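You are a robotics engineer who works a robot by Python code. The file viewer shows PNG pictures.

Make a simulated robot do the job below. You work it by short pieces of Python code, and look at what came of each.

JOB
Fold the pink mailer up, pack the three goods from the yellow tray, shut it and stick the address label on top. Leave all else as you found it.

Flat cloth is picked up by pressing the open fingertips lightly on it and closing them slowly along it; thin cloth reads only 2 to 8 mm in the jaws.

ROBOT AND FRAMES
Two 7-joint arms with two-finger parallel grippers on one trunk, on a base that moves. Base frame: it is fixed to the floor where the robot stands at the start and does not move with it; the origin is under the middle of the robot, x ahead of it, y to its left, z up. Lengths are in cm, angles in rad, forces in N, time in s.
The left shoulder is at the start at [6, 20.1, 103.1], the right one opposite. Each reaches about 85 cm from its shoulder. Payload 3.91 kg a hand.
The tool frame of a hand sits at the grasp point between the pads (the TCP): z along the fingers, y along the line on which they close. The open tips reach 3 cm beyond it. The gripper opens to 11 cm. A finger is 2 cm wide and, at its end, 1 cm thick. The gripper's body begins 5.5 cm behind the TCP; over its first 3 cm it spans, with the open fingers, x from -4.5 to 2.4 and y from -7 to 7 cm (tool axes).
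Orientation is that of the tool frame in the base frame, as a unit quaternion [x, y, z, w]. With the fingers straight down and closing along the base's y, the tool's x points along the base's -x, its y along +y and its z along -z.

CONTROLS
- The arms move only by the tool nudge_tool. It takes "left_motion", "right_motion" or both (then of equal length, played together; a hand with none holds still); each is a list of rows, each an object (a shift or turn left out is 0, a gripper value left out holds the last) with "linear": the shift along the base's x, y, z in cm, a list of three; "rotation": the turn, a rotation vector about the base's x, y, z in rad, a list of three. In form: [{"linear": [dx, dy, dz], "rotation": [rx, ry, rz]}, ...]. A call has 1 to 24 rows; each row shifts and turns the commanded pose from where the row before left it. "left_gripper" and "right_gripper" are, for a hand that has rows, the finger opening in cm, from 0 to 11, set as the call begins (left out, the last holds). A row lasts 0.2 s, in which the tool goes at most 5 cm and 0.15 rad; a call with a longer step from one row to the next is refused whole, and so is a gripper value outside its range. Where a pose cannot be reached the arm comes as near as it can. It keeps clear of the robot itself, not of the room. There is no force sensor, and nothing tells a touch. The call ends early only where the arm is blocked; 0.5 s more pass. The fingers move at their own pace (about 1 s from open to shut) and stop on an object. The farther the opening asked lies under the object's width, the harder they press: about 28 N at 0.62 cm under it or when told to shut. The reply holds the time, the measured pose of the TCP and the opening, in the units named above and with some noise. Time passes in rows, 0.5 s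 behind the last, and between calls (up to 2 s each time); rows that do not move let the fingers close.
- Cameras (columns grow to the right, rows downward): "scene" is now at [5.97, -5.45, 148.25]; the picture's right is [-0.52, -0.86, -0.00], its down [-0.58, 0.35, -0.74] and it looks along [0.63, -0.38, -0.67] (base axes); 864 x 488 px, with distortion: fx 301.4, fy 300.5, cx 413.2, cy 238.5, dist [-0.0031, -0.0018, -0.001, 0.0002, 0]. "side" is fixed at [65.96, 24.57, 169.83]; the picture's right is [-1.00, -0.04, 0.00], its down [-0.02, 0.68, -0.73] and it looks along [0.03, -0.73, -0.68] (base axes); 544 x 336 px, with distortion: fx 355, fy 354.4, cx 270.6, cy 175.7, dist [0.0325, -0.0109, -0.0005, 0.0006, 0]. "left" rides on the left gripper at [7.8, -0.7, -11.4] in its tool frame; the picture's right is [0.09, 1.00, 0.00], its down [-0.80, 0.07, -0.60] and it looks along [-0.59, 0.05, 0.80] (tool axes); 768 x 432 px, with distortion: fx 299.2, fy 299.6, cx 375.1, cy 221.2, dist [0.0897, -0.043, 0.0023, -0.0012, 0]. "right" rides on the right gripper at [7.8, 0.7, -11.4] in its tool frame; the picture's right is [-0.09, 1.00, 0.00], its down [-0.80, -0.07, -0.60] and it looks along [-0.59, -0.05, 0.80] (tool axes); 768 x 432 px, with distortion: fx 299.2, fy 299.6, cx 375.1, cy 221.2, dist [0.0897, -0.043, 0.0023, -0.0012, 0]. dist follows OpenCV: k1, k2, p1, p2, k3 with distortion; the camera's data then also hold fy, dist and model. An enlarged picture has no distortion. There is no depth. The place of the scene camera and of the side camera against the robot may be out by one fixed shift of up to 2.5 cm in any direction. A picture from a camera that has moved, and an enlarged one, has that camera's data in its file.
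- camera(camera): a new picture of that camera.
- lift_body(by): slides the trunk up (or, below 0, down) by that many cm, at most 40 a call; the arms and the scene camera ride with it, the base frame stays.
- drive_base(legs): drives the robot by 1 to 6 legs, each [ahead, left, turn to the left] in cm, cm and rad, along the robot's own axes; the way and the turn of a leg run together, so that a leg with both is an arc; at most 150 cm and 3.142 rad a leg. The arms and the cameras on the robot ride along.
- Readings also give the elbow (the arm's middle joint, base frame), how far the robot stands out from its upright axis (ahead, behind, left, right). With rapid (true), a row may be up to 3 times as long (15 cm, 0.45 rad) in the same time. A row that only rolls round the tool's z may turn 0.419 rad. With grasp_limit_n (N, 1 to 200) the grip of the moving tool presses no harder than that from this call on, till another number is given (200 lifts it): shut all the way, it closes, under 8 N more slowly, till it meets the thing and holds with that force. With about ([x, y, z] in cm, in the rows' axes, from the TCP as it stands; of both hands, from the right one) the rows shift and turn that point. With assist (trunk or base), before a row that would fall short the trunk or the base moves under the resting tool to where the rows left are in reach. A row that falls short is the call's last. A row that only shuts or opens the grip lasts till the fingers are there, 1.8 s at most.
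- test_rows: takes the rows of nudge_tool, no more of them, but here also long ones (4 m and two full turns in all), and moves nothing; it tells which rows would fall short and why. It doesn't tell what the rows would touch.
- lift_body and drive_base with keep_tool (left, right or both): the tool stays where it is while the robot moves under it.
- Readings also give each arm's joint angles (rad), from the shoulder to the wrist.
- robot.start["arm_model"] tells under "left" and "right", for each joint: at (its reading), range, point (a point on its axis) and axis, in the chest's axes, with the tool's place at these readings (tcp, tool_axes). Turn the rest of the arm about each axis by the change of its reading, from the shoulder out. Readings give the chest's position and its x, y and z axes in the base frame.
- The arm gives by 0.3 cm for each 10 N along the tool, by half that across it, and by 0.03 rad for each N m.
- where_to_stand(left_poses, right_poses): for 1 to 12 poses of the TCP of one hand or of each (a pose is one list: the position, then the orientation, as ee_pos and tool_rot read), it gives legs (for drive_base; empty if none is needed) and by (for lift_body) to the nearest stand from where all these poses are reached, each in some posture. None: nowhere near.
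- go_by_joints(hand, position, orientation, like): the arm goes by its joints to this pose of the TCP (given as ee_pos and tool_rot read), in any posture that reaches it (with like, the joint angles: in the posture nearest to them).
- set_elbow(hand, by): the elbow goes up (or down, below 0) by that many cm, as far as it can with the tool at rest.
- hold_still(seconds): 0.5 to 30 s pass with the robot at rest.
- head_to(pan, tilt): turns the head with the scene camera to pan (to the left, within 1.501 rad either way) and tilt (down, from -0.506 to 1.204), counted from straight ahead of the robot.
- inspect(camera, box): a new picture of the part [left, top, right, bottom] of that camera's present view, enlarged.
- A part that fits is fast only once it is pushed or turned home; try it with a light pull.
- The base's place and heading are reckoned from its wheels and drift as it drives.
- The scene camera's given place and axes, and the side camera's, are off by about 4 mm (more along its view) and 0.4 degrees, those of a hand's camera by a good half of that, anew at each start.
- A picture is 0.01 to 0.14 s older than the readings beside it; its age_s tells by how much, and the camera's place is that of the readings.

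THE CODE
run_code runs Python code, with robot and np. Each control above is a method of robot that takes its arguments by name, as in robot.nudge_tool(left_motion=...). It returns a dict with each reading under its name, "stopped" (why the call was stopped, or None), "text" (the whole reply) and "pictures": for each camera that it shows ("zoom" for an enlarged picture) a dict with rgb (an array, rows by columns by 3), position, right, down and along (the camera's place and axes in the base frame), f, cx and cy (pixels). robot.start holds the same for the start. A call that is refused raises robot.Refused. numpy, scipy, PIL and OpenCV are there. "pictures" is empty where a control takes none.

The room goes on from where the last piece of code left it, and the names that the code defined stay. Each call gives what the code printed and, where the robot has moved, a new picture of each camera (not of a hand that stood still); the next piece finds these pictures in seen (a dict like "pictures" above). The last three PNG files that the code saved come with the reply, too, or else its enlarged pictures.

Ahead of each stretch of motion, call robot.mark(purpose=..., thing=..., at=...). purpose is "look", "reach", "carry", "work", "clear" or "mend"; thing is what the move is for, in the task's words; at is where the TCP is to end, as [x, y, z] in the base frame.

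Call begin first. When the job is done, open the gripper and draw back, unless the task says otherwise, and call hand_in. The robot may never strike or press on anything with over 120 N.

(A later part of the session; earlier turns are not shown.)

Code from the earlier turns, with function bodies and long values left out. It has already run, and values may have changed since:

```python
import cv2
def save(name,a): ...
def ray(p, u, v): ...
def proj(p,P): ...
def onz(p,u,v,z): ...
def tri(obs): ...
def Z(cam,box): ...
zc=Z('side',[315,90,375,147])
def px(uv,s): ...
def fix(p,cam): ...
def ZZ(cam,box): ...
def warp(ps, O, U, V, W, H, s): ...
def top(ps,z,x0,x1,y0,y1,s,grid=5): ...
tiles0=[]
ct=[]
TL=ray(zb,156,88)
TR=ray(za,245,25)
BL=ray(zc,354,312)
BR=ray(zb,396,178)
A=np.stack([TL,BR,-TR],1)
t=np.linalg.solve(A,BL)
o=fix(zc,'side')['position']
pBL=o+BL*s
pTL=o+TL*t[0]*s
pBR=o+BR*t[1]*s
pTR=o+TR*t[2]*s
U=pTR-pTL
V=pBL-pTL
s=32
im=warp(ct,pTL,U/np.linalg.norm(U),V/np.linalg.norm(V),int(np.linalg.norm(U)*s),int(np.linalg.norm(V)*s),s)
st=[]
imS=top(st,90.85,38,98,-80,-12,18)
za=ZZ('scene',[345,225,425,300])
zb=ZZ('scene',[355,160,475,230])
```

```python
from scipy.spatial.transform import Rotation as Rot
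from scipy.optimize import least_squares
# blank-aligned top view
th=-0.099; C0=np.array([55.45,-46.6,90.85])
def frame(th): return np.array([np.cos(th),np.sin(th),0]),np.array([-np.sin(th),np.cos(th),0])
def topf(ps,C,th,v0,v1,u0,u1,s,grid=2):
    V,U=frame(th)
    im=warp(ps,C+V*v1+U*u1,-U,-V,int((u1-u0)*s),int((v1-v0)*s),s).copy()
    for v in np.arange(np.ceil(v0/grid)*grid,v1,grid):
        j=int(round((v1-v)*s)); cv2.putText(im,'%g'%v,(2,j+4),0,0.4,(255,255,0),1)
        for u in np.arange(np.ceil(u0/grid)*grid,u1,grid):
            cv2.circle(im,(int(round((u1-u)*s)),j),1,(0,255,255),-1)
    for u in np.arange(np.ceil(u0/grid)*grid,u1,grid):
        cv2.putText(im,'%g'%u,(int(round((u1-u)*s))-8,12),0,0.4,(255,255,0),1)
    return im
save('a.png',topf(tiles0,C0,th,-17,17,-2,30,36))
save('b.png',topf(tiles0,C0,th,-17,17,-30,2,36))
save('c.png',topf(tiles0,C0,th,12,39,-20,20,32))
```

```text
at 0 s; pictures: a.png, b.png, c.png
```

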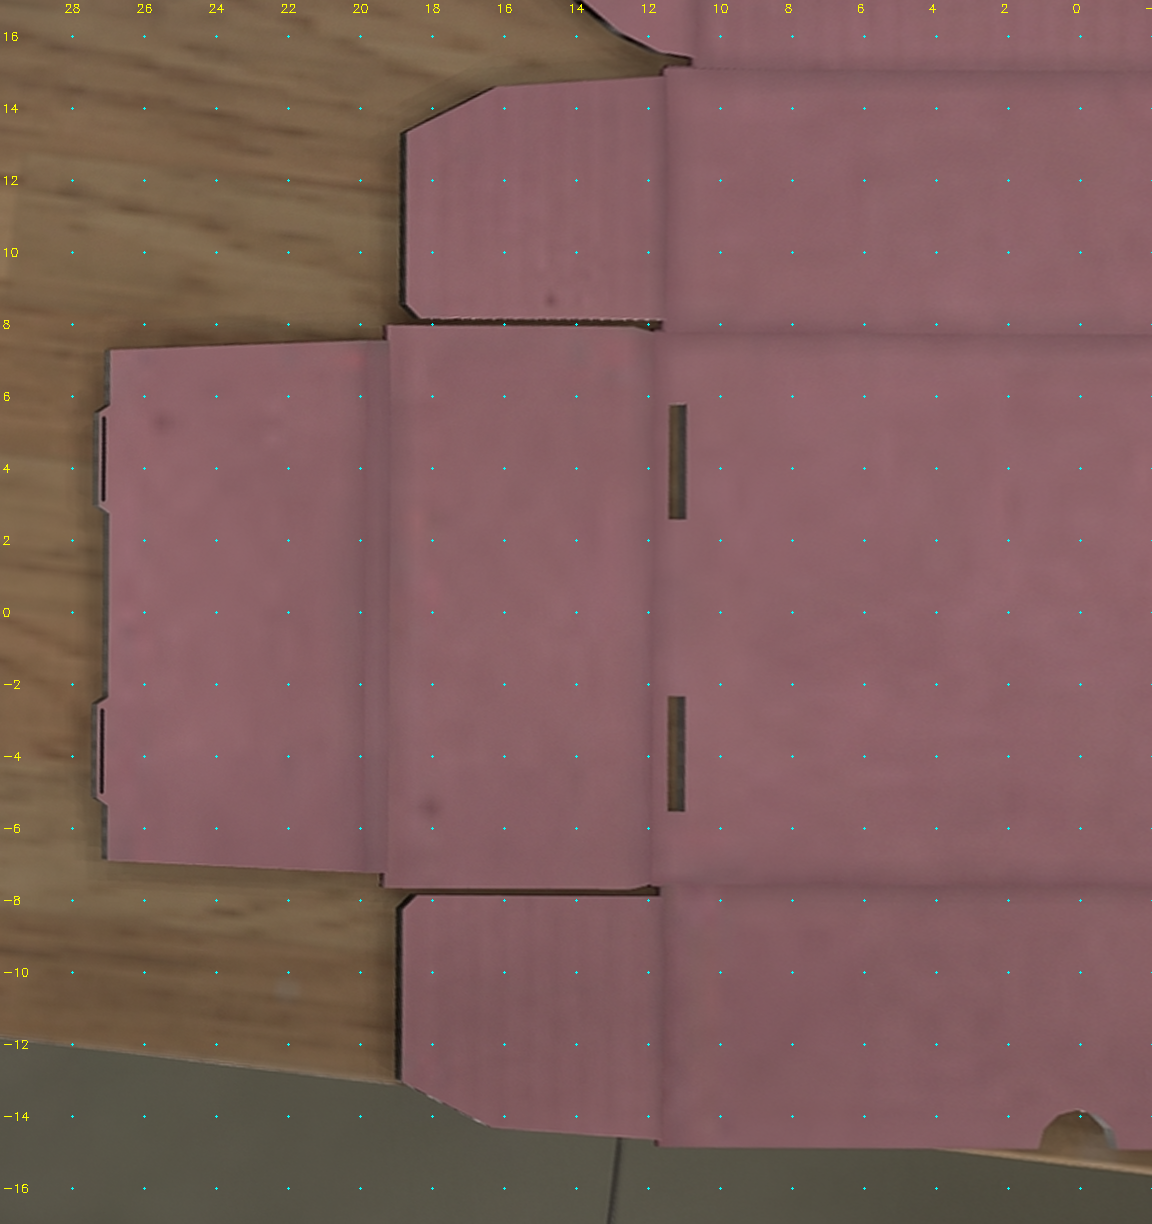

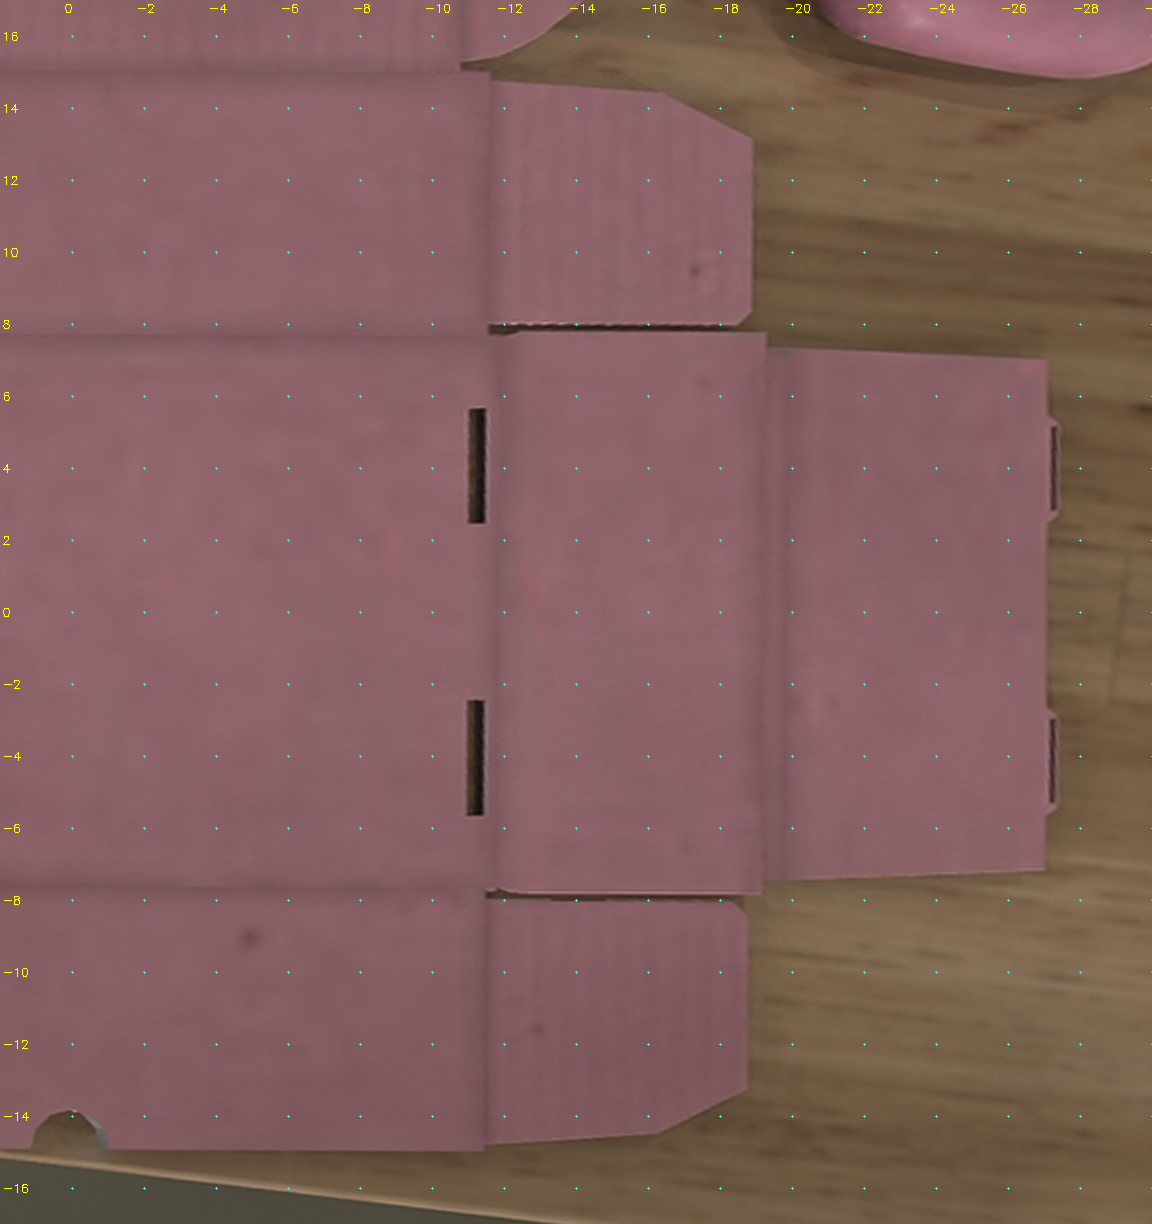

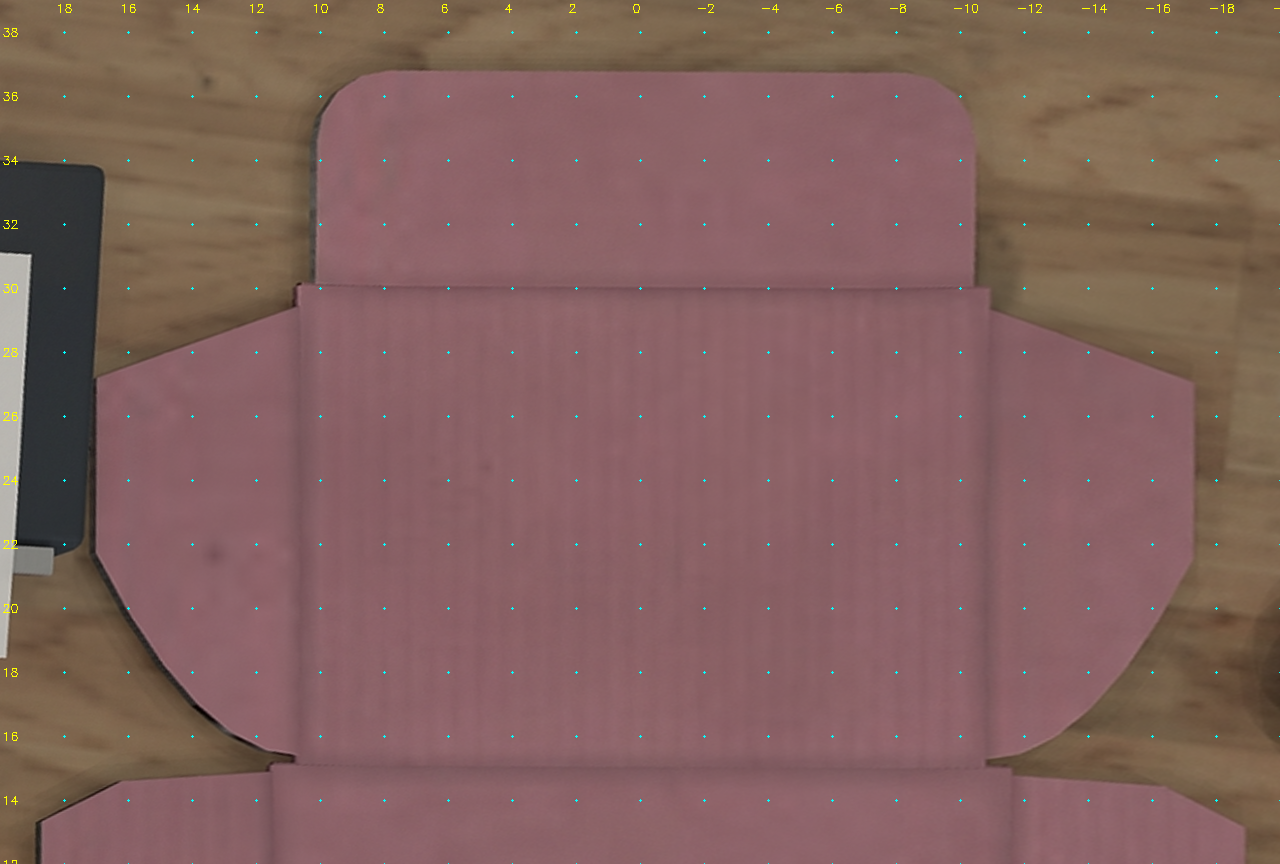

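```python
p=robot.start['pictures']['scene']
for u in (100,200,300,340): print(u,onz(p,u,486,0).round(1),onz(p,u,486,30).round(1))
AM=robot.start['arm_model']
def rodr(a,t):
    K=np.array([[0,-a[2],a[1]],[a[2],0,-a[0]],[-a[1],a[0],0]]); return np.eye(3)+np.sin(t)*K+(1-np.cos(t))*K@K
ARM={h:{k:np.array(AM[h][k],float) for k in ('at','range','point','axis','tcp','tool_axes')} for h in ('left','right')}
for h in ARM: ARM[h]['axis']/=np.linalg.norm(ARM[h]['axis'],axis=1)[:,None]
def fk(h,q):
    a=ARM[h]; R=np.eye(3); t=np.zeros(3); pts=[]; axs=[]
    for i in range(7):
        pts.append(R@a['point'][i]+t); axs.append(R@a['axis'][i])
        Ri=rodr(a['axis'][i],q[i]-a['at'][i]); ti=a['point'][i]-Ri@a['point'][i]
        t=R@ti+t; R=R@Ri
    return R@a['tcp']+t,R@a['tool_axes'].T,np.array(pts),np.array(axs)
S=robot.start
for h in ('left','right'):
    P,R,pts,_=fk(h,S[h+'_joint angles']); print(h,P+S['chest position'],S[h+'_ee_pos'],pts[3]+S['chest position'],S[h+'_elbow'])
# counter edge and height
def align(pa,pb,C,half,zs,s=12):
    best=[]
    for z in zs:
        a=warp(pa,[C[0]+half,C[1]+half,z],[0,-1,0],[-1,0,0],int(2*half*s),int(2*half*s),s).mean(2).astype(np.float32)
        b=warp(pb,[C[0]+half,C[1]+half,z],[0,-1,0],[-1,0,0],int(2*half*s),int(2*half*s),s).mean(2).astype(np.float32)
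        f=lambda x: cv2.GaussianBlur(x,(0,0),1.5)-cv2.GaussianBlur(x,(0,0),10)
        m=int(1.2*s); r=cv2.matchTemplate(f(a),f(b)[m:-m,m:-m],cv2.TM_CCOEFF_NORMED); j,i=np.unravel_index(r.argmax(),r.shape)
        best.append((z,round(-(j-m)/s,2),round(-(i-m)/s,2),round(float(r.max()),2)))
    return best
print('knot',align(tiles0,st,(58.5,-13.3),4,[90.85],s=30))
print('slot',align(tiles0,st,(52,-34),4,[90.85],s=30))
print('slot2',align(tiles0,st,(62,-35),4,[90.85],s=30))
print('wood',align(tiles0,st,(49,-22),3,[90.85],s=30))
print('wood far',align(tiles0,st,(86,-75),4,[90.85],s=30))
print('lid far',align(tiles0,st,(84,-61),4,[90.85],s=30))
save('a.png',topf(tiles0,np.array([0,0,90.65]),-0.215,42,60,-75,5,16,grid=5))
```

```text
100 [85.7 87.7  0. ] [69.6 68.8 30. ]
200 [66.  54.2  0. ] [53.9 42.2 30. ]
300 [46.3 21.1  0. ] [38.1 15.7 30. ]
340 [38.3  7.9  0. ] [31.8  5.2 30. ]
left [ 37.47347281  -2.21440466 114.96621961] [37.77, -2.4, 114.86] [ 16.37661446  20.80074795 135.27821985] [16.58, 20.64, 135.37]
right [ 33.45398314 -38.71053169 113.86599419] [33.64, -38.87, 113.61] [  3.20383025 -30.94631972 135.06988015] [3.33, -30.8, 134.93]
knot [(90.85, np.float64(0.3), np.float64(-0.03), 0.62)]
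slot [(90.85, np.float64(-0.07), np.float64(-0.03), 0.98)]
slot2 [(90.85, np.float64(-0.1), np.float64(-0.03), 0.98)]
wood [(90.85, np.float64(-0.17), np.float64(-1.2), 0.53)]
wood far [(90.85, np.float64(-0.1), np.float64(0.23), 0.97)]
lid far [(90.85, np.float64(-0.2), np.float64(0.1), 0.81)]
at 0 s; pictures: a.png
```

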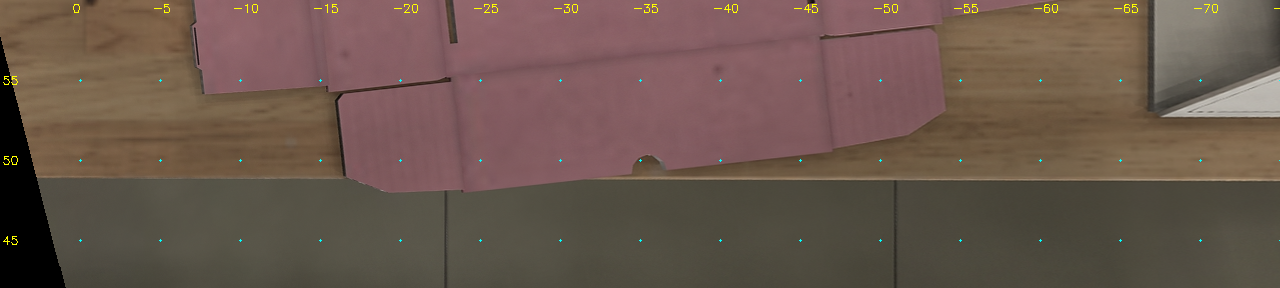

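```python
def boxpts(x0,x1,y0,y1,z0,z1): return np.array([[x,y,z] for x in (x0,x1) for y in (y0,y1) for z in (z0,z1)],float)
EDG=[(0,1),(2,3),(4,5),(6,7),(0,2),(1,3),(4,6),(5,7),(0,4),(1,5),(2,6),(3,7)]
def handboxes(w,h='right'):
    s=0.7 if h=='right' else -0.7
    B=[(-1,1,w/2,w/2+1,0,3),(-1,1,-w/2-1,-w/2,0,3),(-1,1,w/2,w/2+1.5,-5.5,0),(-1,1,-w/2-1.5,-w/2,-5.5,0),
       (-4.5,2.4,-7,7,-8.5,-5.5),(-4.5,2.4,-6,6,-11,-8.5),(-4,4,-4,4,-17,-11),(6.3,10.3,s-1.6,s+1.6,-14.5,-10.5)]
    return B
def pose(r,h): return np.array(r[h+'_ee_pos'],float),Rot.from_quat(r[h+'_tool_rot']).as_matrix()
def drawhand(im,p,P,R,w,h,sc=1,col=(0,255,0)):
    for b in handboxes(w,h):
        uv=(proj(p,boxpts(*b)@R.T+P)+.5)*sc-.5
        for i,j in EDG: cv2.line(im,tuple(np.round(uv[i]).astype(int)),tuple(np.round(uv[j]).astype(int)),col,1,cv2.LINE_AA)
def up(p,sc): return cv2.resize(p['rgb'],None,fx=sc,fy=sc,interpolation=cv2.INTER_CUBIC)
a=ZZ('scene',[440,120,590,260]); im=up(a,1.6); drawhand(im,a,*pose(S,'right'),11,'right',1.6); save('a.png',im)
a=ZZ('side',[385,105,485,200]); im=up(a,2.4); drawhand(im,a,*pose(S,'right'),11,'right',2.4); save('b.png',im)
a=ZZ('scene',[190,200,350,330]); im=up(a,1.6); drawhand(im,a,*pose(S,'left'),11,'left',1.6); save('c.png',im)
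```

```text
at 0 s; pictures: a.png, b.png, c.png
```

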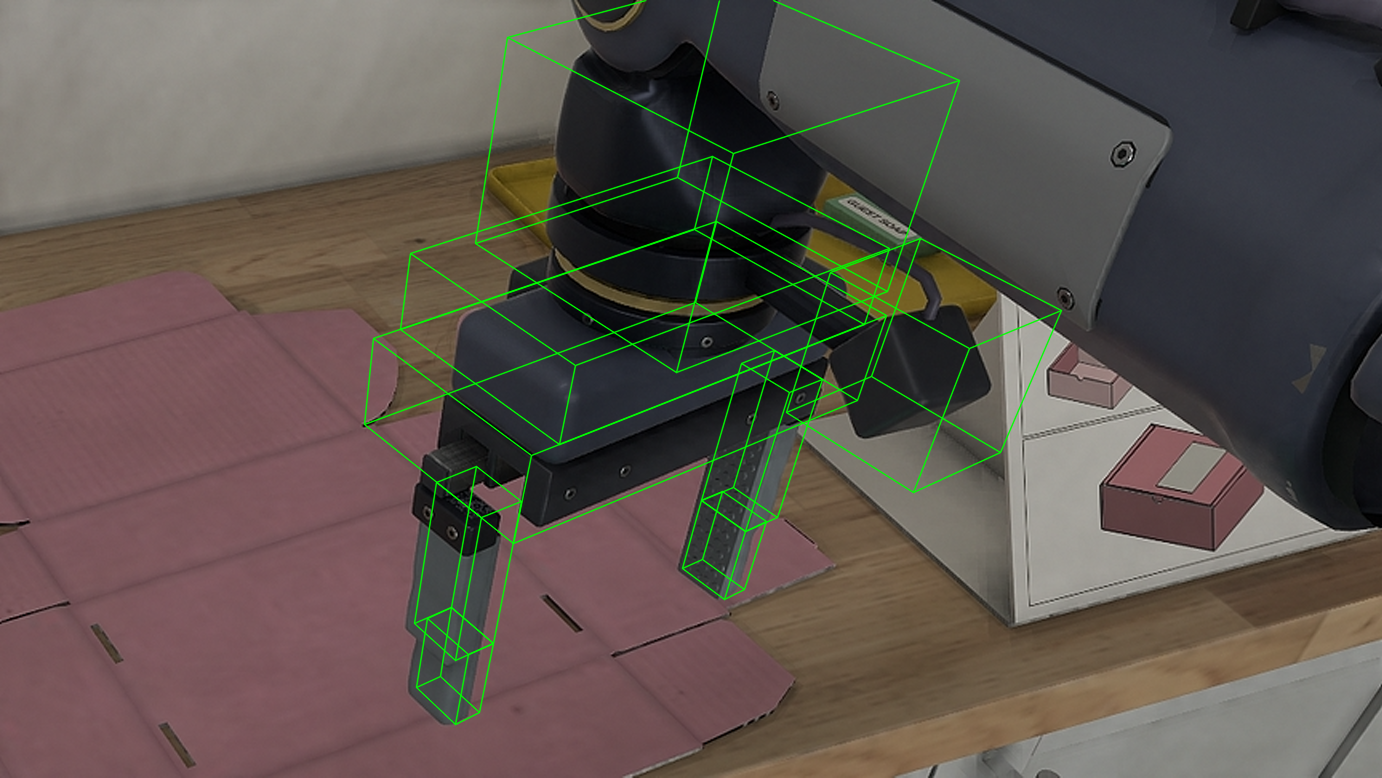

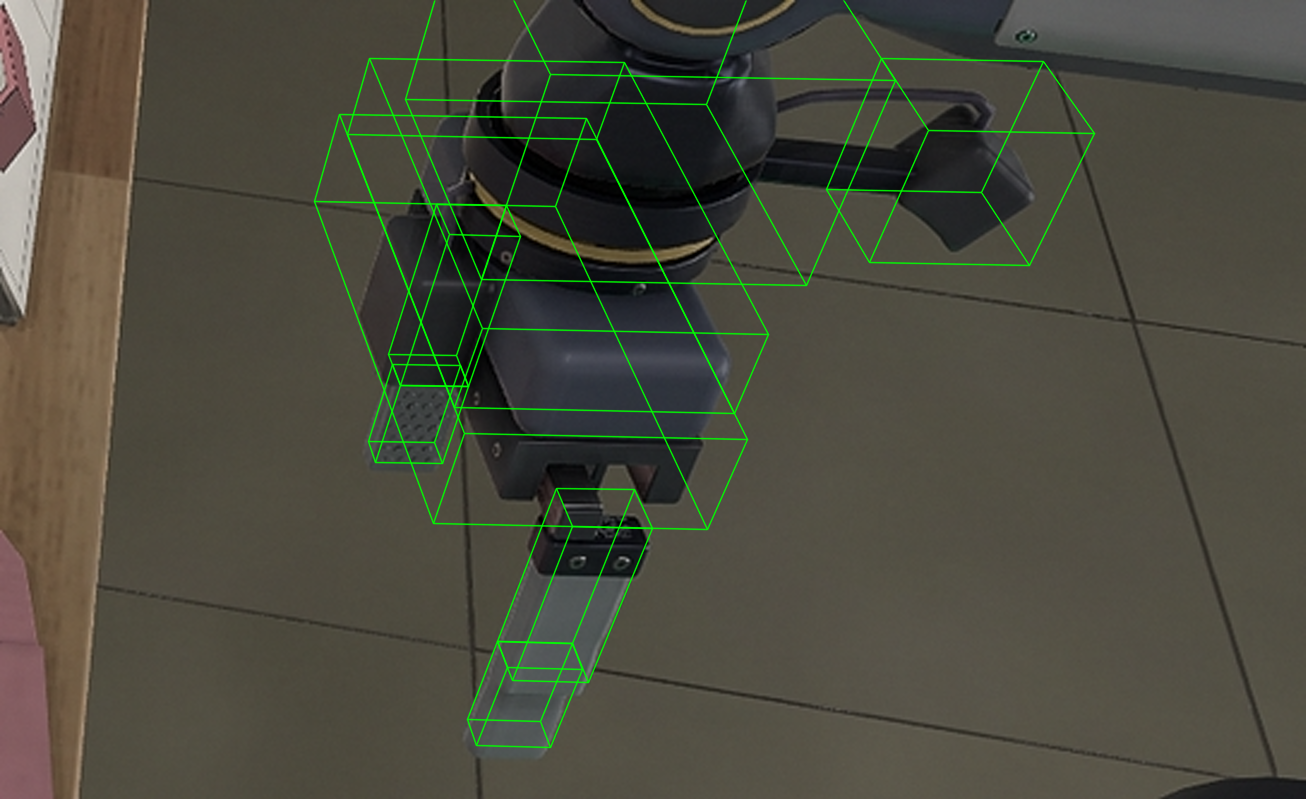

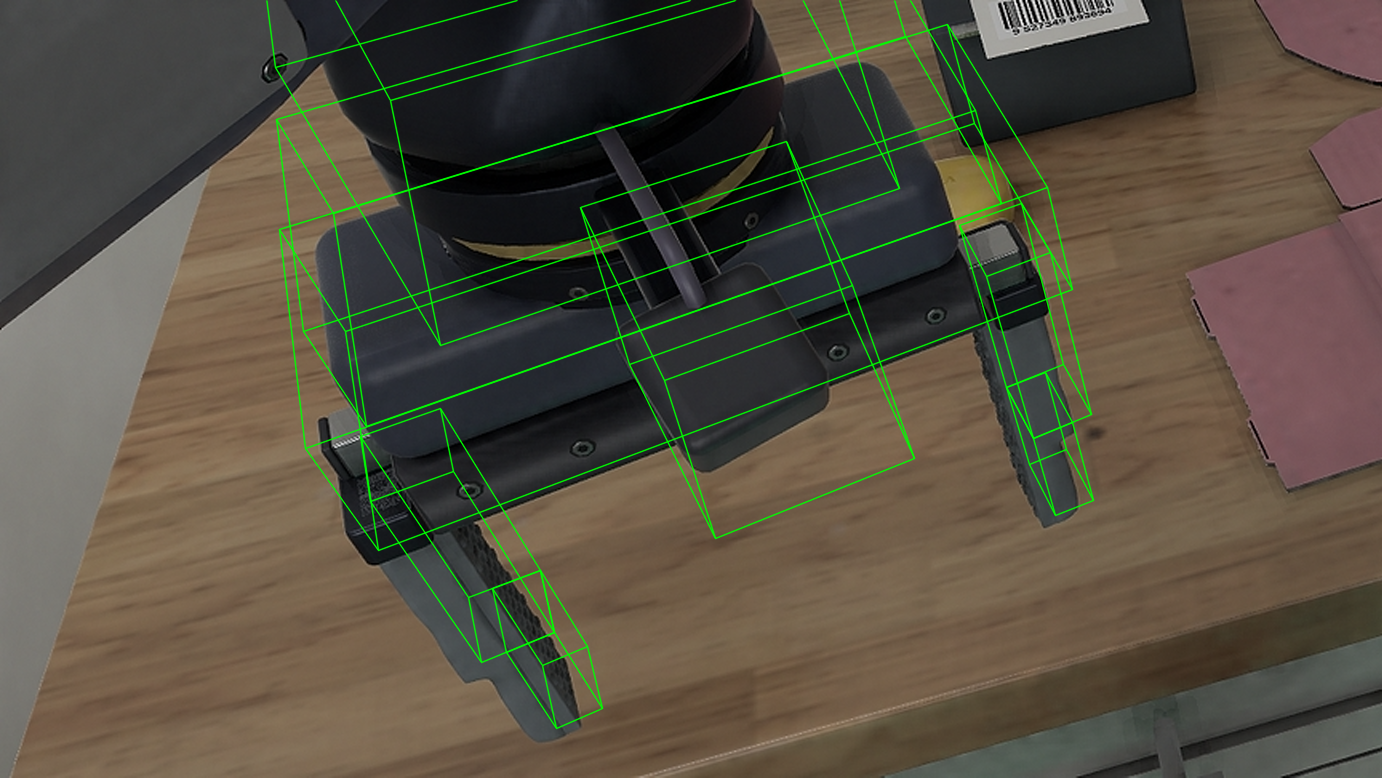

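```python
THW=-0.217
VW,UW=frame(THW); OW=VW*48.85+UW*(-22.0)
RW=np.stack([VW,UW,[0,0,1]],1)
def toW(P): return (np.asarray(P,float)-OW)@RW
def frW(P): return np.asarray(P,float)@RW.T+OW
def Rx(t): return rodr(np.array([1.,0,0]),t)
def Ry(t): return rodr(np.array([0,1.,0]),t)
def Rz(t): return rodr(np.array([0,0,1.]),t)
def nrm(v): v=np.asarray(v,float); return v/np.linalg.norm(v)
def ori(z,x):
    z=nrm(z); x=np.asarray(x,float); x=nrm(x-z*(x@z)); return np.stack([x,np.cross(z,x),z],1)
D2=np.radians
def ik(h,P,R,q0,it=60,qpref=None):
    q=np.array(q0,float); lo,hi=ARM[h]['range'].T
    for k in range(it):
        p,r,pts,axs=fk(h,q)
        e=np.r_[(P-p)/30,Rot.from_matrix(R@r.T).as_rotvec()]
        J=np.vstack([np.cross(axs,p-pts).T/30,axs.T])
        Ji=J.T@np.linalg.inv(J@J.T+1e-4*np.eye(6))
        m=0.35; g=np.where(q>hi-m,-(q-(hi-m)),0)+np.where(q<lo+m,(lo+m)-q,0)
        dq=Ji@e+((np.eye(7)-Ji@J)@(0.3*g) if k<8 else 0)
        n=np.abs(dq).max(); dq*=min(1,0.2/max(n,1e-9)); q=np.clip(q+dq,lo,hi)
        if k>=8 and np.abs(e).max()<1e-4: break
    p,r,pts,_=fk(h,q)
    return q,np.linalg.norm(P-p),np.linalg.norm(Rot.from_matrix(R@r.T).as_rotvec()),pts
def interp(a,b,n):
    rv=Rot.from_matrix(b[1]@a[1].T).as_rotvec()
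    return [(a[0]+(b[0]-a[0])*t,Rot.from_rotvec(rv*t).as_matrix()@a[1]) for t in np.arange(1,n+1)/n]
def sim(h,keys,q,chest,Rc=np.eye(3),verbose=True):
    p,r,_,_=fk(h,q); cur=(Rc@p+chest,Rc@r)
    for name,P,R in keys:
        n=int(max(np.linalg.norm(P-cur[0])/2,np.linalg.norm(Rot.from_matrix(R@cur[1].T).as_rotvec())/0.1))+1
        worst=0
        for Pi,Ri in interp(cur,(P,R),n):
            q,ep,er,pts=ik(h,Rc.T@(Pi-chest),Rc.T@Ri,q); worst=max(worst,ep+er*10)
        lo,hi=ARM[h]['range'].T
        if verbose: print('%-10s'%name,'err %.1f'%worst,'q',q.round(2),'marg %.2f'%np.minimum(q-lo,hi-q).min(),'elb',(Rc@pts[3]+chest).round(0),'wr',(Rc@pts[5]+chest).round(0))
        cur=(P,R)
    return q
print('box',toW(C0),'card',toW(pBL),toW(pTL))
print('lamp',toW(tri([(fix(S['pictures']['scene'],'scene'),137,62),(fix(S['pictures']['side'],'side'),80,290)])[0]),tri([(fix(S['pictures']['scene'],'scene'),137,62),(fix(S['pictures']['side'],'side'),80,290)])[1])
ZT=90.65
def B(c,a):
    Rb=Rz(a); return (lambda v,u,h: np.array([c[0],c[1],ZT])+Rb@np.array([v,u,h])),Rb
def tip(P,R): return P-3*R[:,2]
for D,zs in ((40,108),(40,113)):
  print('D',D,zs)
  chest=np.array([-D,-5,zs])
  b0,Rb=B((15.2,-11.7),0.118); b1,_=B((5.2,-10),0.118); b2,R2=B((5.0,-4),0)
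  RL=Rb@ori([0.15,-0.35,-0.92],[0,1,0]); RL2=Rb@ori([0,-0.4,-0.92],[0,1,0])
  KL=[('press',tip(b0(12,6,0),RL),RL),('drag',tip(b1(12,6,0),RL2),RL2)]
  Re=ori([0,-0.6,-0.8],[0,1,0]); Rf=ori([0.7,-0.3,-0.62],[0,0,1]); Rv=ori([0,0,-1],[-1,0,0])
  KL+=[('bear0',tip(b2(10,17,2),Re),Re),('bear1',tip(b2(3,9.5,2),Re),Re),('fear0',tip(b2(-10,17,2),Re),Re),('fear1',tip(b2(-3,9.5,2),Re),Re)]
  qL=sim('left',KL,np.array(S['left_joint angles']),chest)
  for sx in (1,-1):
    KR=[]
    for al,be in ((0,0),(30,30),(60,60),(90,90),(115,105),(60,110),(0,115),(0,90)):
        a,b=D2(al),D2(be)
        fc=np.array([7.65-15.3*np.cos(a),0,15.3*np.sin(a)])
        rad=np.array([-np.cos(b),0,np.sin(b)])
        R=Rb@ori(-rad*0.707+np.array([0,.707,0]),np.array([0,-1,0])*sx)
        P=fc+rad*4.2+np.array([0,-5,0])
        KR.append(('a%d b%d'%(al,be),tip(b1(*P),R),R))
    print('cam side',sx); sim('right',KR,np.array(S['right_joint angles']),chest)
```

```text
box [ 15.33259691 -11.5686871   90.85      ] card [  4.04426323 -44.80770267  90.7       ] [ 19.25930185 -46.33286063 116.36568091]
lamp [ 33.74858677  47.85516123 135.03852998] [0.14 0.14]
D 40 108
press      err 0.0 q [-0.07  1.13  0.35  0.98 -0.45  0.92 -1.07] marg 0.93 elb [ -4.  18. 122.] wr [ 22.   3. 112.]
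drag       err 0.0 q [ 0.05  0.94  0.4   1.37 -0.37  0.85 -1.03] marg 1.12 elb [ -7.  23. 126.] wr [ 15.   7. 112.]
bear0      err 0.0 q [ 0.57  0.87  0.63  1.36 -0.2   1.07 -1.59] marg 0.94 elb [-12.  36. 124.] wr [ 15.  27. 111.]
bear1      err 0.0 q [ 0.53  0.75  0.65  1.72 -0.18  0.8  -1.46] marg 0.93 elb [-14.  35. 127.] wr [  8.  20. 111.]
fear0      err 0.0 q [ 0.99  0.46  0.8   2.13 -0.06  0.75 -1.77] marg 0.52 elb [-26.  37. 132.] wr [ -5.  27. 111.]
fear1      err 0.0 q [ 0.62  0.63  0.69  1.95 -0.15  0.69 -1.48] marg 0.70 elb [-18.  35. 130.] wr [  2.  20. 111.]
cam side 1
a0 b0      err 6.3 q [-1.55 -1.31 -2.44  2.38 -2.05 -0.49 -1.82] marg 0.12 elb [-35. -59. 105.] wr [-21. -35.  91.]
a30 b30    err 0.0 q [-1.66 -0.6  -1.91  2.5  -1.82 -0.32 -0.81] marg 0.15 elb [-32. -52. 128.] wr [-16. -34. 109.]
a60 b60    err 0.0 q [-2.18 -0.3  -2.11  2.   -2.76 -0.72  0.94] marg 0.07 elb [-28. -44. 136.] wr [ -3. -33. 122.]
a90 b90    err 20.8 q [-2.25 -0.64 -2.33  1.35 -2.86 -1.26  1.66] marg 0.00 elb [-21. -49. 128.] wr [  9. -49. 121.]
a115 b105  err 33.4 q [-2.25 -0.84 -2.44  1.02 -2.86 -1.51  1.83] marg 0.00 elb [-18. -51. 122.] wr [ 11. -58. 115.]
a60 b110   err 31.0 q [-2.25 -0.7  -2.31  1.38 -2.86 -1.45  1.88] marg 0.00 elb [-20. -50. 127.] wr [  9. -48. 118.]
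a0 b115    err 16.7 q [-2.25 -0.77 -2.52  1.69 -2.86 -1.19  1.68] marg 0.00 elb [-19. -51. 125.] wr [  4. -44. 105.]
a0 b90     err 12.6 q [-2.25 -0.56 -2.46  2.   -2.86 -0.81  1.29] marg 0.00 elb [-23. -48. 130.] wr [ -2. -38. 109.]
cam side -1
a0 b0      err 0.0 q [ 0.71  1.06 -0.12  2.38  1.55  1.39 -2.1 ] marg 0.27 elb [-12. -49. 117.] wr [-21. -35.  91.]
a30 b30    err 0.0 q [ 0.36  0.26 -0.08  2.5   1.56  0.9  -0.94] marg 0.15 elb [-26. -39. 138.] wr [-16. -34. 109.]
a60 b60    err 0.0 q [ 0.06  0.18 -0.02  2.    0.75  0.85  0.63] marg 0.66 elb [-28. -37. 139.] wr [ -3. -33. 122.]
a90 b90    err 0.0 q [-0.07  0.61 -0.08  1.23  0.49  1.42  1.37] marg 0.59 elb [-15. -33. 135.] wr [ 15. -31. 127.]
a115 b105  err 0.0 q [-0.04  1.1  -0.04  0.42  0.48  1.88  1.72] marg 0.13 elb [ -4. -29. 123.] wr [ 27. -29. 125.]
a60 b110   err 0.0 q [-0.01  0.63 -0.02  1.31  0.43  1.57  1.58] marg 0.43 elb [-14. -34. 134.] wr [ 15. -31. 123.]
a0 b115    err 0.0 q [ 0.09  0.7  -0.05  1.68  0.41  1.28  1.35] marg 0.73 elb [-13. -36. 132.] wr [  9. -31. 110.]
a0 b90     err 0.0 q [0.2  0.47 0.04 2.   0.51 0.9  0.94] marg 0.65 elb [-19. -38. 135.] wr [  0. -32. 111.]
D 40 113
press      err 0.0 q [-0.03  1.21  0.35  0.99 -0.5   0.83 -1.07] marg 0.85 elb [ -3.  18. 125.] wr [ 22.   3. 112.]
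drag       err 0.0 q [ 0.09  1.03  0.4   1.38 -0.43  0.76 -1.03] marg 1.03 elb [ -5.  24. 129.] wr [ 15.   7. 112.]
bear0      err 0.0 q [ 0.61  0.98  0.65  1.36 -0.29  1.   -1.59] marg 1.01 elb [-11.  37. 125.] wr [ 15.  27. 111.]
bear1      err 0.0 q [ 0.57  0.87  0.65  1.72 -0.29  0.72 -1.45] marg 0.93 elb [-12.  36. 129.] wr [  8.  20. 111.]
fear0      err 0.0 q [ 1.    0.63  0.76  2.13 -0.25  0.64 -1.69] marg 0.52 elb [-23.  40. 133.] wr [ -5.  27. 111.]
fear1      err 0.0 q [ 0.64  0.77  0.67  1.95 -0.28  0.59 -1.45] marg 0.70 elb [-15.  37. 131.] wr [  2.  20. 111.]
cam side 1
a0 b0      err 5.4 q [ 0.51  1.28 -0.34  2.26 -1.51 -1.65 -2.14] marg 0.35 elb [ -6. -43. 117.] wr [-21. -35.  91.]
a30 b30    err 0.0 q [ 0.08  0.54 -0.47  2.49 -1.45 -1.14 -1.19] marg 0.17 elb [-17. -36. 140.] wr [-16. -34. 109.]
a60 b60    err 0.0 q [-0.31  0.31 -0.51  2.06 -2.14 -0.88  0.32] marg 0.60 elb [-24. -33. 144.] wr [ -3. -33. 122.]
a90 b90    err 0.0 q [-0.32  0.72 -0.56  1.31 -2.36 -1.44  1.11] marg 0.50 elb [-13. -27. 139.] wr [ 15. -31. 127.]
a115 b105  err 0.0 q [-0.12  1.13 -0.45  0.56 -2.34 -1.82  1.54] marg 0.19 elb [ -4. -27. 128.] wr [ 27. -29. 125.]
a60 b110   err 0.0 q [-0.24  0.73 -0.45  1.37 -2.5  -1.57  1.34] marg 0.37 elb [-12. -29. 139.] wr [ 15. -31. 123.]
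a0 b115    err 0.0 q [-0.15  0.86 -0.44  1.67 -2.48 -1.31  1.08] marg 0.39 elb [ -9. -29. 135.] wr [  9. -31. 110.]
a0 b90     err 0.0 q [-0.08  0.64 -0.37  2.   -2.34 -0.93  0.61] marg 0.52 elb [-14. -33. 139.] wr [  0. -32. 111.]
cam side -1
a0 b0      err 0.0 q [ 0.81  1.22 -0.07  2.26  1.51  1.33 -2.14] marg 0.40 elb [-12. -51. 116.] wr [-21. -35.  91.]
a30 b30    err 0.0 q [ 0.5   0.49 -0.01  2.49  1.66  0.91 -1.22] marg 0.17 elb [-20. -42. 139.] wr [-16. -34. 109.]
a60 b60    err 0.0 q [ 0.11  0.28 -0.02  2.06  0.85  0.77  0.43] marg 0.60 elb [-25. -37. 143.] wr [ -3. -33. 122.]
a90 b90    err 0.0 q [-0.07  0.66 -0.13  1.31  0.53  1.33  1.26] marg 0.68 elb [-13. -33. 139.] wr [ 15. -31. 127.]
a115 b105  err 0.0 q [-0.03  1.11 -0.12  0.56  0.53  1.77  1.6 ] marg 0.24 elb [ -4. -29. 128.] wr [ 27. -29. 125.]
a60 b110   err 0.0 q [-0.05  0.69 -0.14  1.37  0.48  1.5   1.45] marg 0.51 elb [-13. -33. 138.] wr [ 15. -31. 123.]
a0 b115    err 0.0 q [ 0.05  0.81 -0.16  1.67  0.48  1.22  1.22] marg 0.79 elb [-10. -34. 134.] wr [  9. -31. 110.]
a0 b90     err 0.0 q [ 0.17  0.6  -0.05  2.    0.61  0.82  0.77] marg 0.65 elb [-15. -38. 138.] wr [  0. -32. 111.]
at 0 s; pictures: none, as the robot has not moved
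```

```python
robot.mark(purpose='reach',thing='pink mailer',at=[68.0,-41.5,94.0])
r=robot.drive_base(legs=[[5.5,-27.9,-0.217]]); print(r['text'])
r=robot.lift_body(by=7.5); 
r=robot.head_to(pan=-0.05,tilt=0.92); print(r['text'])
LAST=r
print(toW([*r['robot x, y, heading'][:2],0]))
```

```text
time_s: 2.0
left_ee_pos: [38.65, -38.55, 114.79]
left_tool_rot: [0.108, 0.994, 0.0, -0.001]
left_grip_width: 10.99
left_joint angles: [-0.782, 0.45, 0.016, 1.37, -0.248, 1.576, 0.829]
left_elbow: [22.73, -11.39, 135.21]
right_ee_pos: [26.82, -73.21, 113.8]
right_tool_rot: [0.108, 0.994, 0.0, 0.0]
right_grip_width: 10.98
right_joint angles: [0.26, -0.084, 0.021, 1.59, -0.339, 1.55, -0.248]
right_elbow: [-1.31, -59.28, 135.19]
trunk travel left (down, up): [-47.5, 11.5]
robot x, y, heading: [2.14, -28.12, -0.211]
stands out: [43.0, 28.7, 29.9, 45.6]
chest position: [2.31, -28.29, 103.06]
chest axes: [[0.9765, -0.2156, -0.0012], [0.2156, 0.9765, -0.0001], [0.0012, -0.0002, 1.0]]
head pan, tilt: [-0.543, 0.738]
time_s: 4.8
left_ee_pos: [38.49, -38.64, 122.34]
left_tool_rot: [0.108, 0.994, 0.001, -0.001]
left_grip_width: 10.99
left_joint angles: [-0.785, 0.454, 0.012, 1.367, -0.248, 1.578, 0.827]
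left_elbow: [22.61, -11.32, 142.7]
right_ee_pos: [26.64, -73.45, 121.08]
right_tool_rot: [0.108, 0.994, 0.001, 0.0]
right_grip_width: 10.98
right_joint angles: [0.255, -0.082, 0.012, 1.588, -0.337, 1.55, -0.25]
right_elbow: [-1.22, -59.33, 142.47]
trunk travel left (down, up): [-55.0, 4.0]
robot x, y, heading: [2.14, -28.12, -0.211]
stands out: [43.0, 28.7, 29.8, 45.8]
chest position: [2.38, -28.4, 110.69]
chest axes: [[0.9765, -0.2154, -0.0012], [0.2154, 0.9765, 0.0008], [0.001, -0.0011, 1.0]]
head pan, tilt: [-0.052, 0.918]
[-40.70592502  -4.99977857   0.        ]
at 5 s; pictures: scene, right, left, side
```

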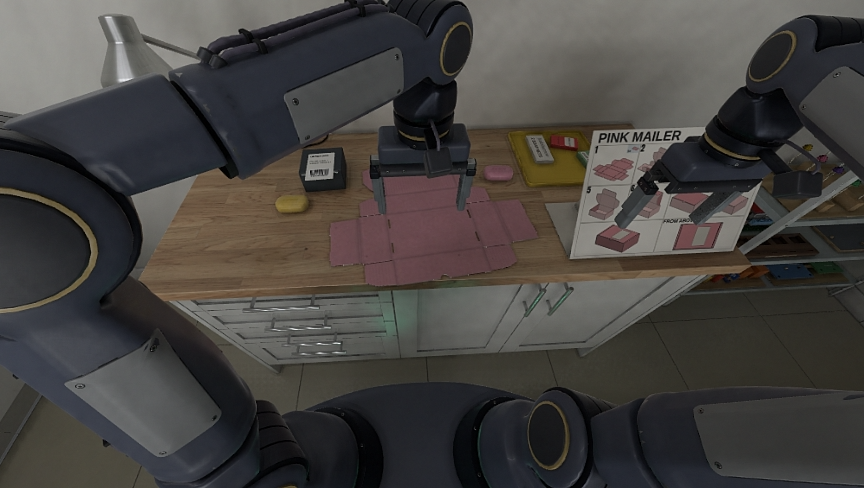

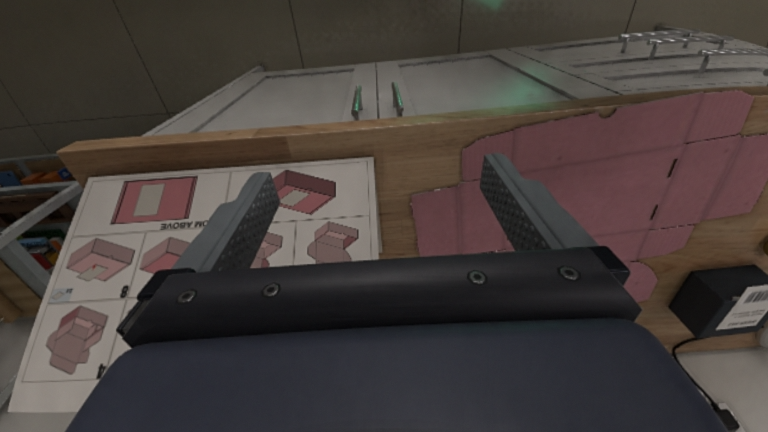

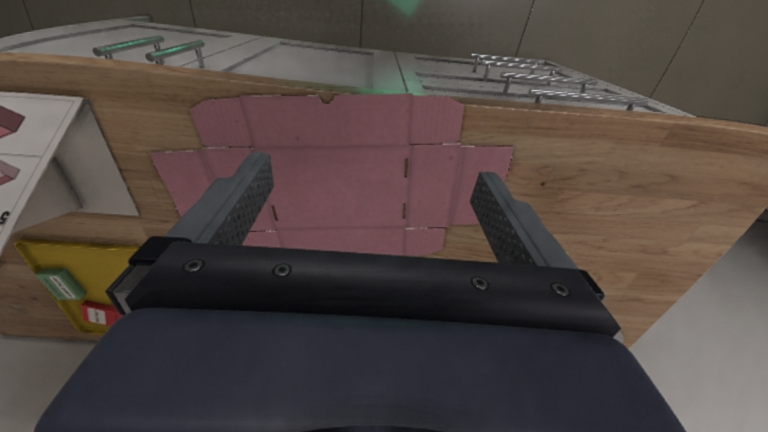

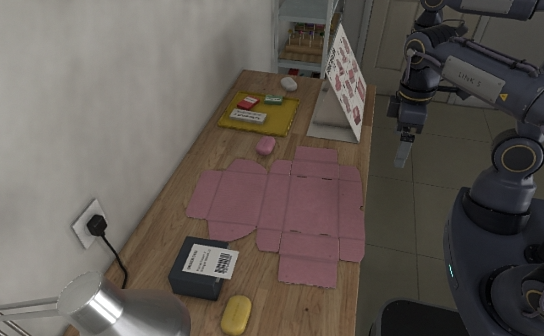

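```python
def Tm(R=np.eye(3),t=(0,0,0)):
    T=np.eye(4); T[:3,:3]=R; T[:3,3]=t; return T
def hinge(pt,ax,deg):
    R=rodr(np.array(ax,float),D2(deg)); pt=np.array([*pt,0.]); return Tm(R,pt-R@pt)
def ap(T,P): return np.asarray(P,float)@T[:3,:3].T+T[:3,3]
ANG0=dict(F=0,B=0,lid=0,tuck=0,feL=0,feR=0,beL=0,beR=0,oL=0,oR=0,sL=0,sR=0,iL=0,iR=0,wL=0,wR=0)
def panels(T0,**kw):
    a=dict(ANG0); a.update(kw); out={}
    def add(n,T,poly): out[n]=(T,np.array([[v,u,0.] for v,u in poly]))
    add('base',T0,[(-7.65,-11.85),(7.65,-11.85),(7.65,11.85),(-7.65,11.85)])
    TF=T0@hinge((-7.65,0),(0,1,0),a['F']); add('F',TF,[(-7.65,-11.55),(-14.9,-11.55),(-14.9,-1.05),(-14.15,-.75),(-13.85,0),(-14.15,.75),(-14.9,1.05),(-14.9,11.55),(-7.65,11.55)])
    TB=T0@hinge((7.65,0),(0,-1,0),a['B']); add('B',TB,[(7.65,-11.55),(15.05,-11.55),(15.05,11.55),(7.65,11.55)])
    TL=TB@hinge((15.05,0),(0,-1,0),a['lid']); add('lid',TL,[(15.05,-10.75),(30.05,-10.75),(30.05,10.75),(15.05,10.75)])
    TT=TL@hinge((30.05,0),(0,-1,0),a['tuck']); add('tuck',TT,[(30.05,-10.25),(34.8,-10.25),(36.2,-9.65),(36.8,-8.2),(36.8,8.2),(36.2,9.65),(34.8,10.25),(30.05,10.25)])
    for s,n in ((1,'L'),(-1,'R')):
        ear=[(7.95,11.55),(7.95,18.4),(8.35,18.8),(13.2,18.8),(14.45,16.3),(14.75,11.55)]
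        add('fe'+n,TF@hinge((0,11.55*s),(s,0,0),a['fe'+n]),[(-v,u*s) for v,u in ear])
        add('be'+n,TB@hinge((0,11.55*s),(s,0,0),a['be'+n]),[(v+.05,u*s) for v,u in ear])
        TO=T0@hinge((0,11.85*s),(s,0,0),a['o'+n]); add('o'+n,TO,[(-7.8,11.85*s),(7.8,11.85*s),(7.8,19.2*s),(-7.8,19.2*s)])
        TS=TO@hinge((0,19.2*s),(s,0,0),a['s'+n]); add('s'+n,TS,[(-7.4,19.2*s),(7.4,19.2*s),(7.4,19.85*s),(-7.4,19.85*s)])
        TI=TS@hinge((0,19.85*s),(s,0,0),a['i'+n])
        add('i'+n,TI,[(v,u*s) for v,u in [(-7.4,19.85),(7.4,19.85),(7.1,26.95),(5.5,26.95),(5.3,27.3),(2.8,27.3),(2.6,26.95),(-2.6,26.95),(-2.8,27.3),(-5.3,27.3),(-5.5,26.95),(-7.1,26.95)]])
        add('w'+n,TL@hinge((0,10.7*s),(s,0,0),a['w'+n]),[(v,u*s) for v,u in [(29.4,10.7),(27.15,17.1),(21.6,17.1),(18.5,15.2),(16.8,13.8),(15.8,12.5),(15.35,10.7)]])
        for k,sv in enumerate((1,-1)): add('slot%s%d'%(n,k),T0,[(2.5*sv,10.95*s),(5.6*sv,10.95*s),(5.6*sv,11.45*s),(2.5*sv,11.45*s)])
    return out
TW=Tm(RW,OW)
def boxT(X,Y,yaw,z=90.8): return Tm(Rz(yaw),(X,Y,z))   # in W
def drawbox(im,p,pn,sc=1,col=(0,255,0),only=None):
    for n,(T,poly) in pn.items():
        if only and n not in only: continue
        P=ap(TW@T,poly); P=np.vstack([P,P[:1]])
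        Q=np.vstack([np.linspace(P[i],P[i+1],6) for i in range(len(P)-1)])
        if ((Q-p['position'])@p['along']).min()<1: continue
        uv=(proj(p,Q)+.5)*sc-.5
        cv2.polylines(im,[np.round(uv*8).astype(np.int32)],False,col,1,cv2.LINE_AA,3)
def view(cam,cW,rad):
    # enlarged picture around a point of W
    p=fix(robot.camera(camera=cam)['pictures'][cam],cam); h,w=p['rgb'].shape[:2]
    c=proj(p,frW(cW))[0]; d=(frW(cW)-p['position'])@p['along']; k=rad*p['f']/d
    bx=[max(0,c[0]-k*w/h),max(0,c[1]-k),min(w,c[0]+k*w/h),min(h,c[1]+k)]
    return ZZ(cam,[int(round(x)) for x in bx])
def show(name,p,pn=None,W=1300,only=None):
    sc=W/p['rgb'].shape[1]; im=up(p,sc)
    if pn: drawbox(im,p,pn,sc,only=only)
    save(name+'.png',im); return sc
T0=boxT(*toW(C0+frame(th)[0]*0.05)[:2],th-THW+0.002,90.85); print(T0[:3,3])
pn=panels(T0)
show('a',view('scene',[20,-11,91],17),pn); show('b',view('left',[15,-11,91],16),pn); show('c',view('right',[15,-11,91],16),pn)
print(seen['side']['position'],seen['scene']['position'])
```

```text
[ 15.38224922 -11.56280078  90.85      ]
[ 65.96  24.57 169.83] [  8.15 -30.26 154.01]
at 5 s; pictures: a.png, b.png, c.png
```

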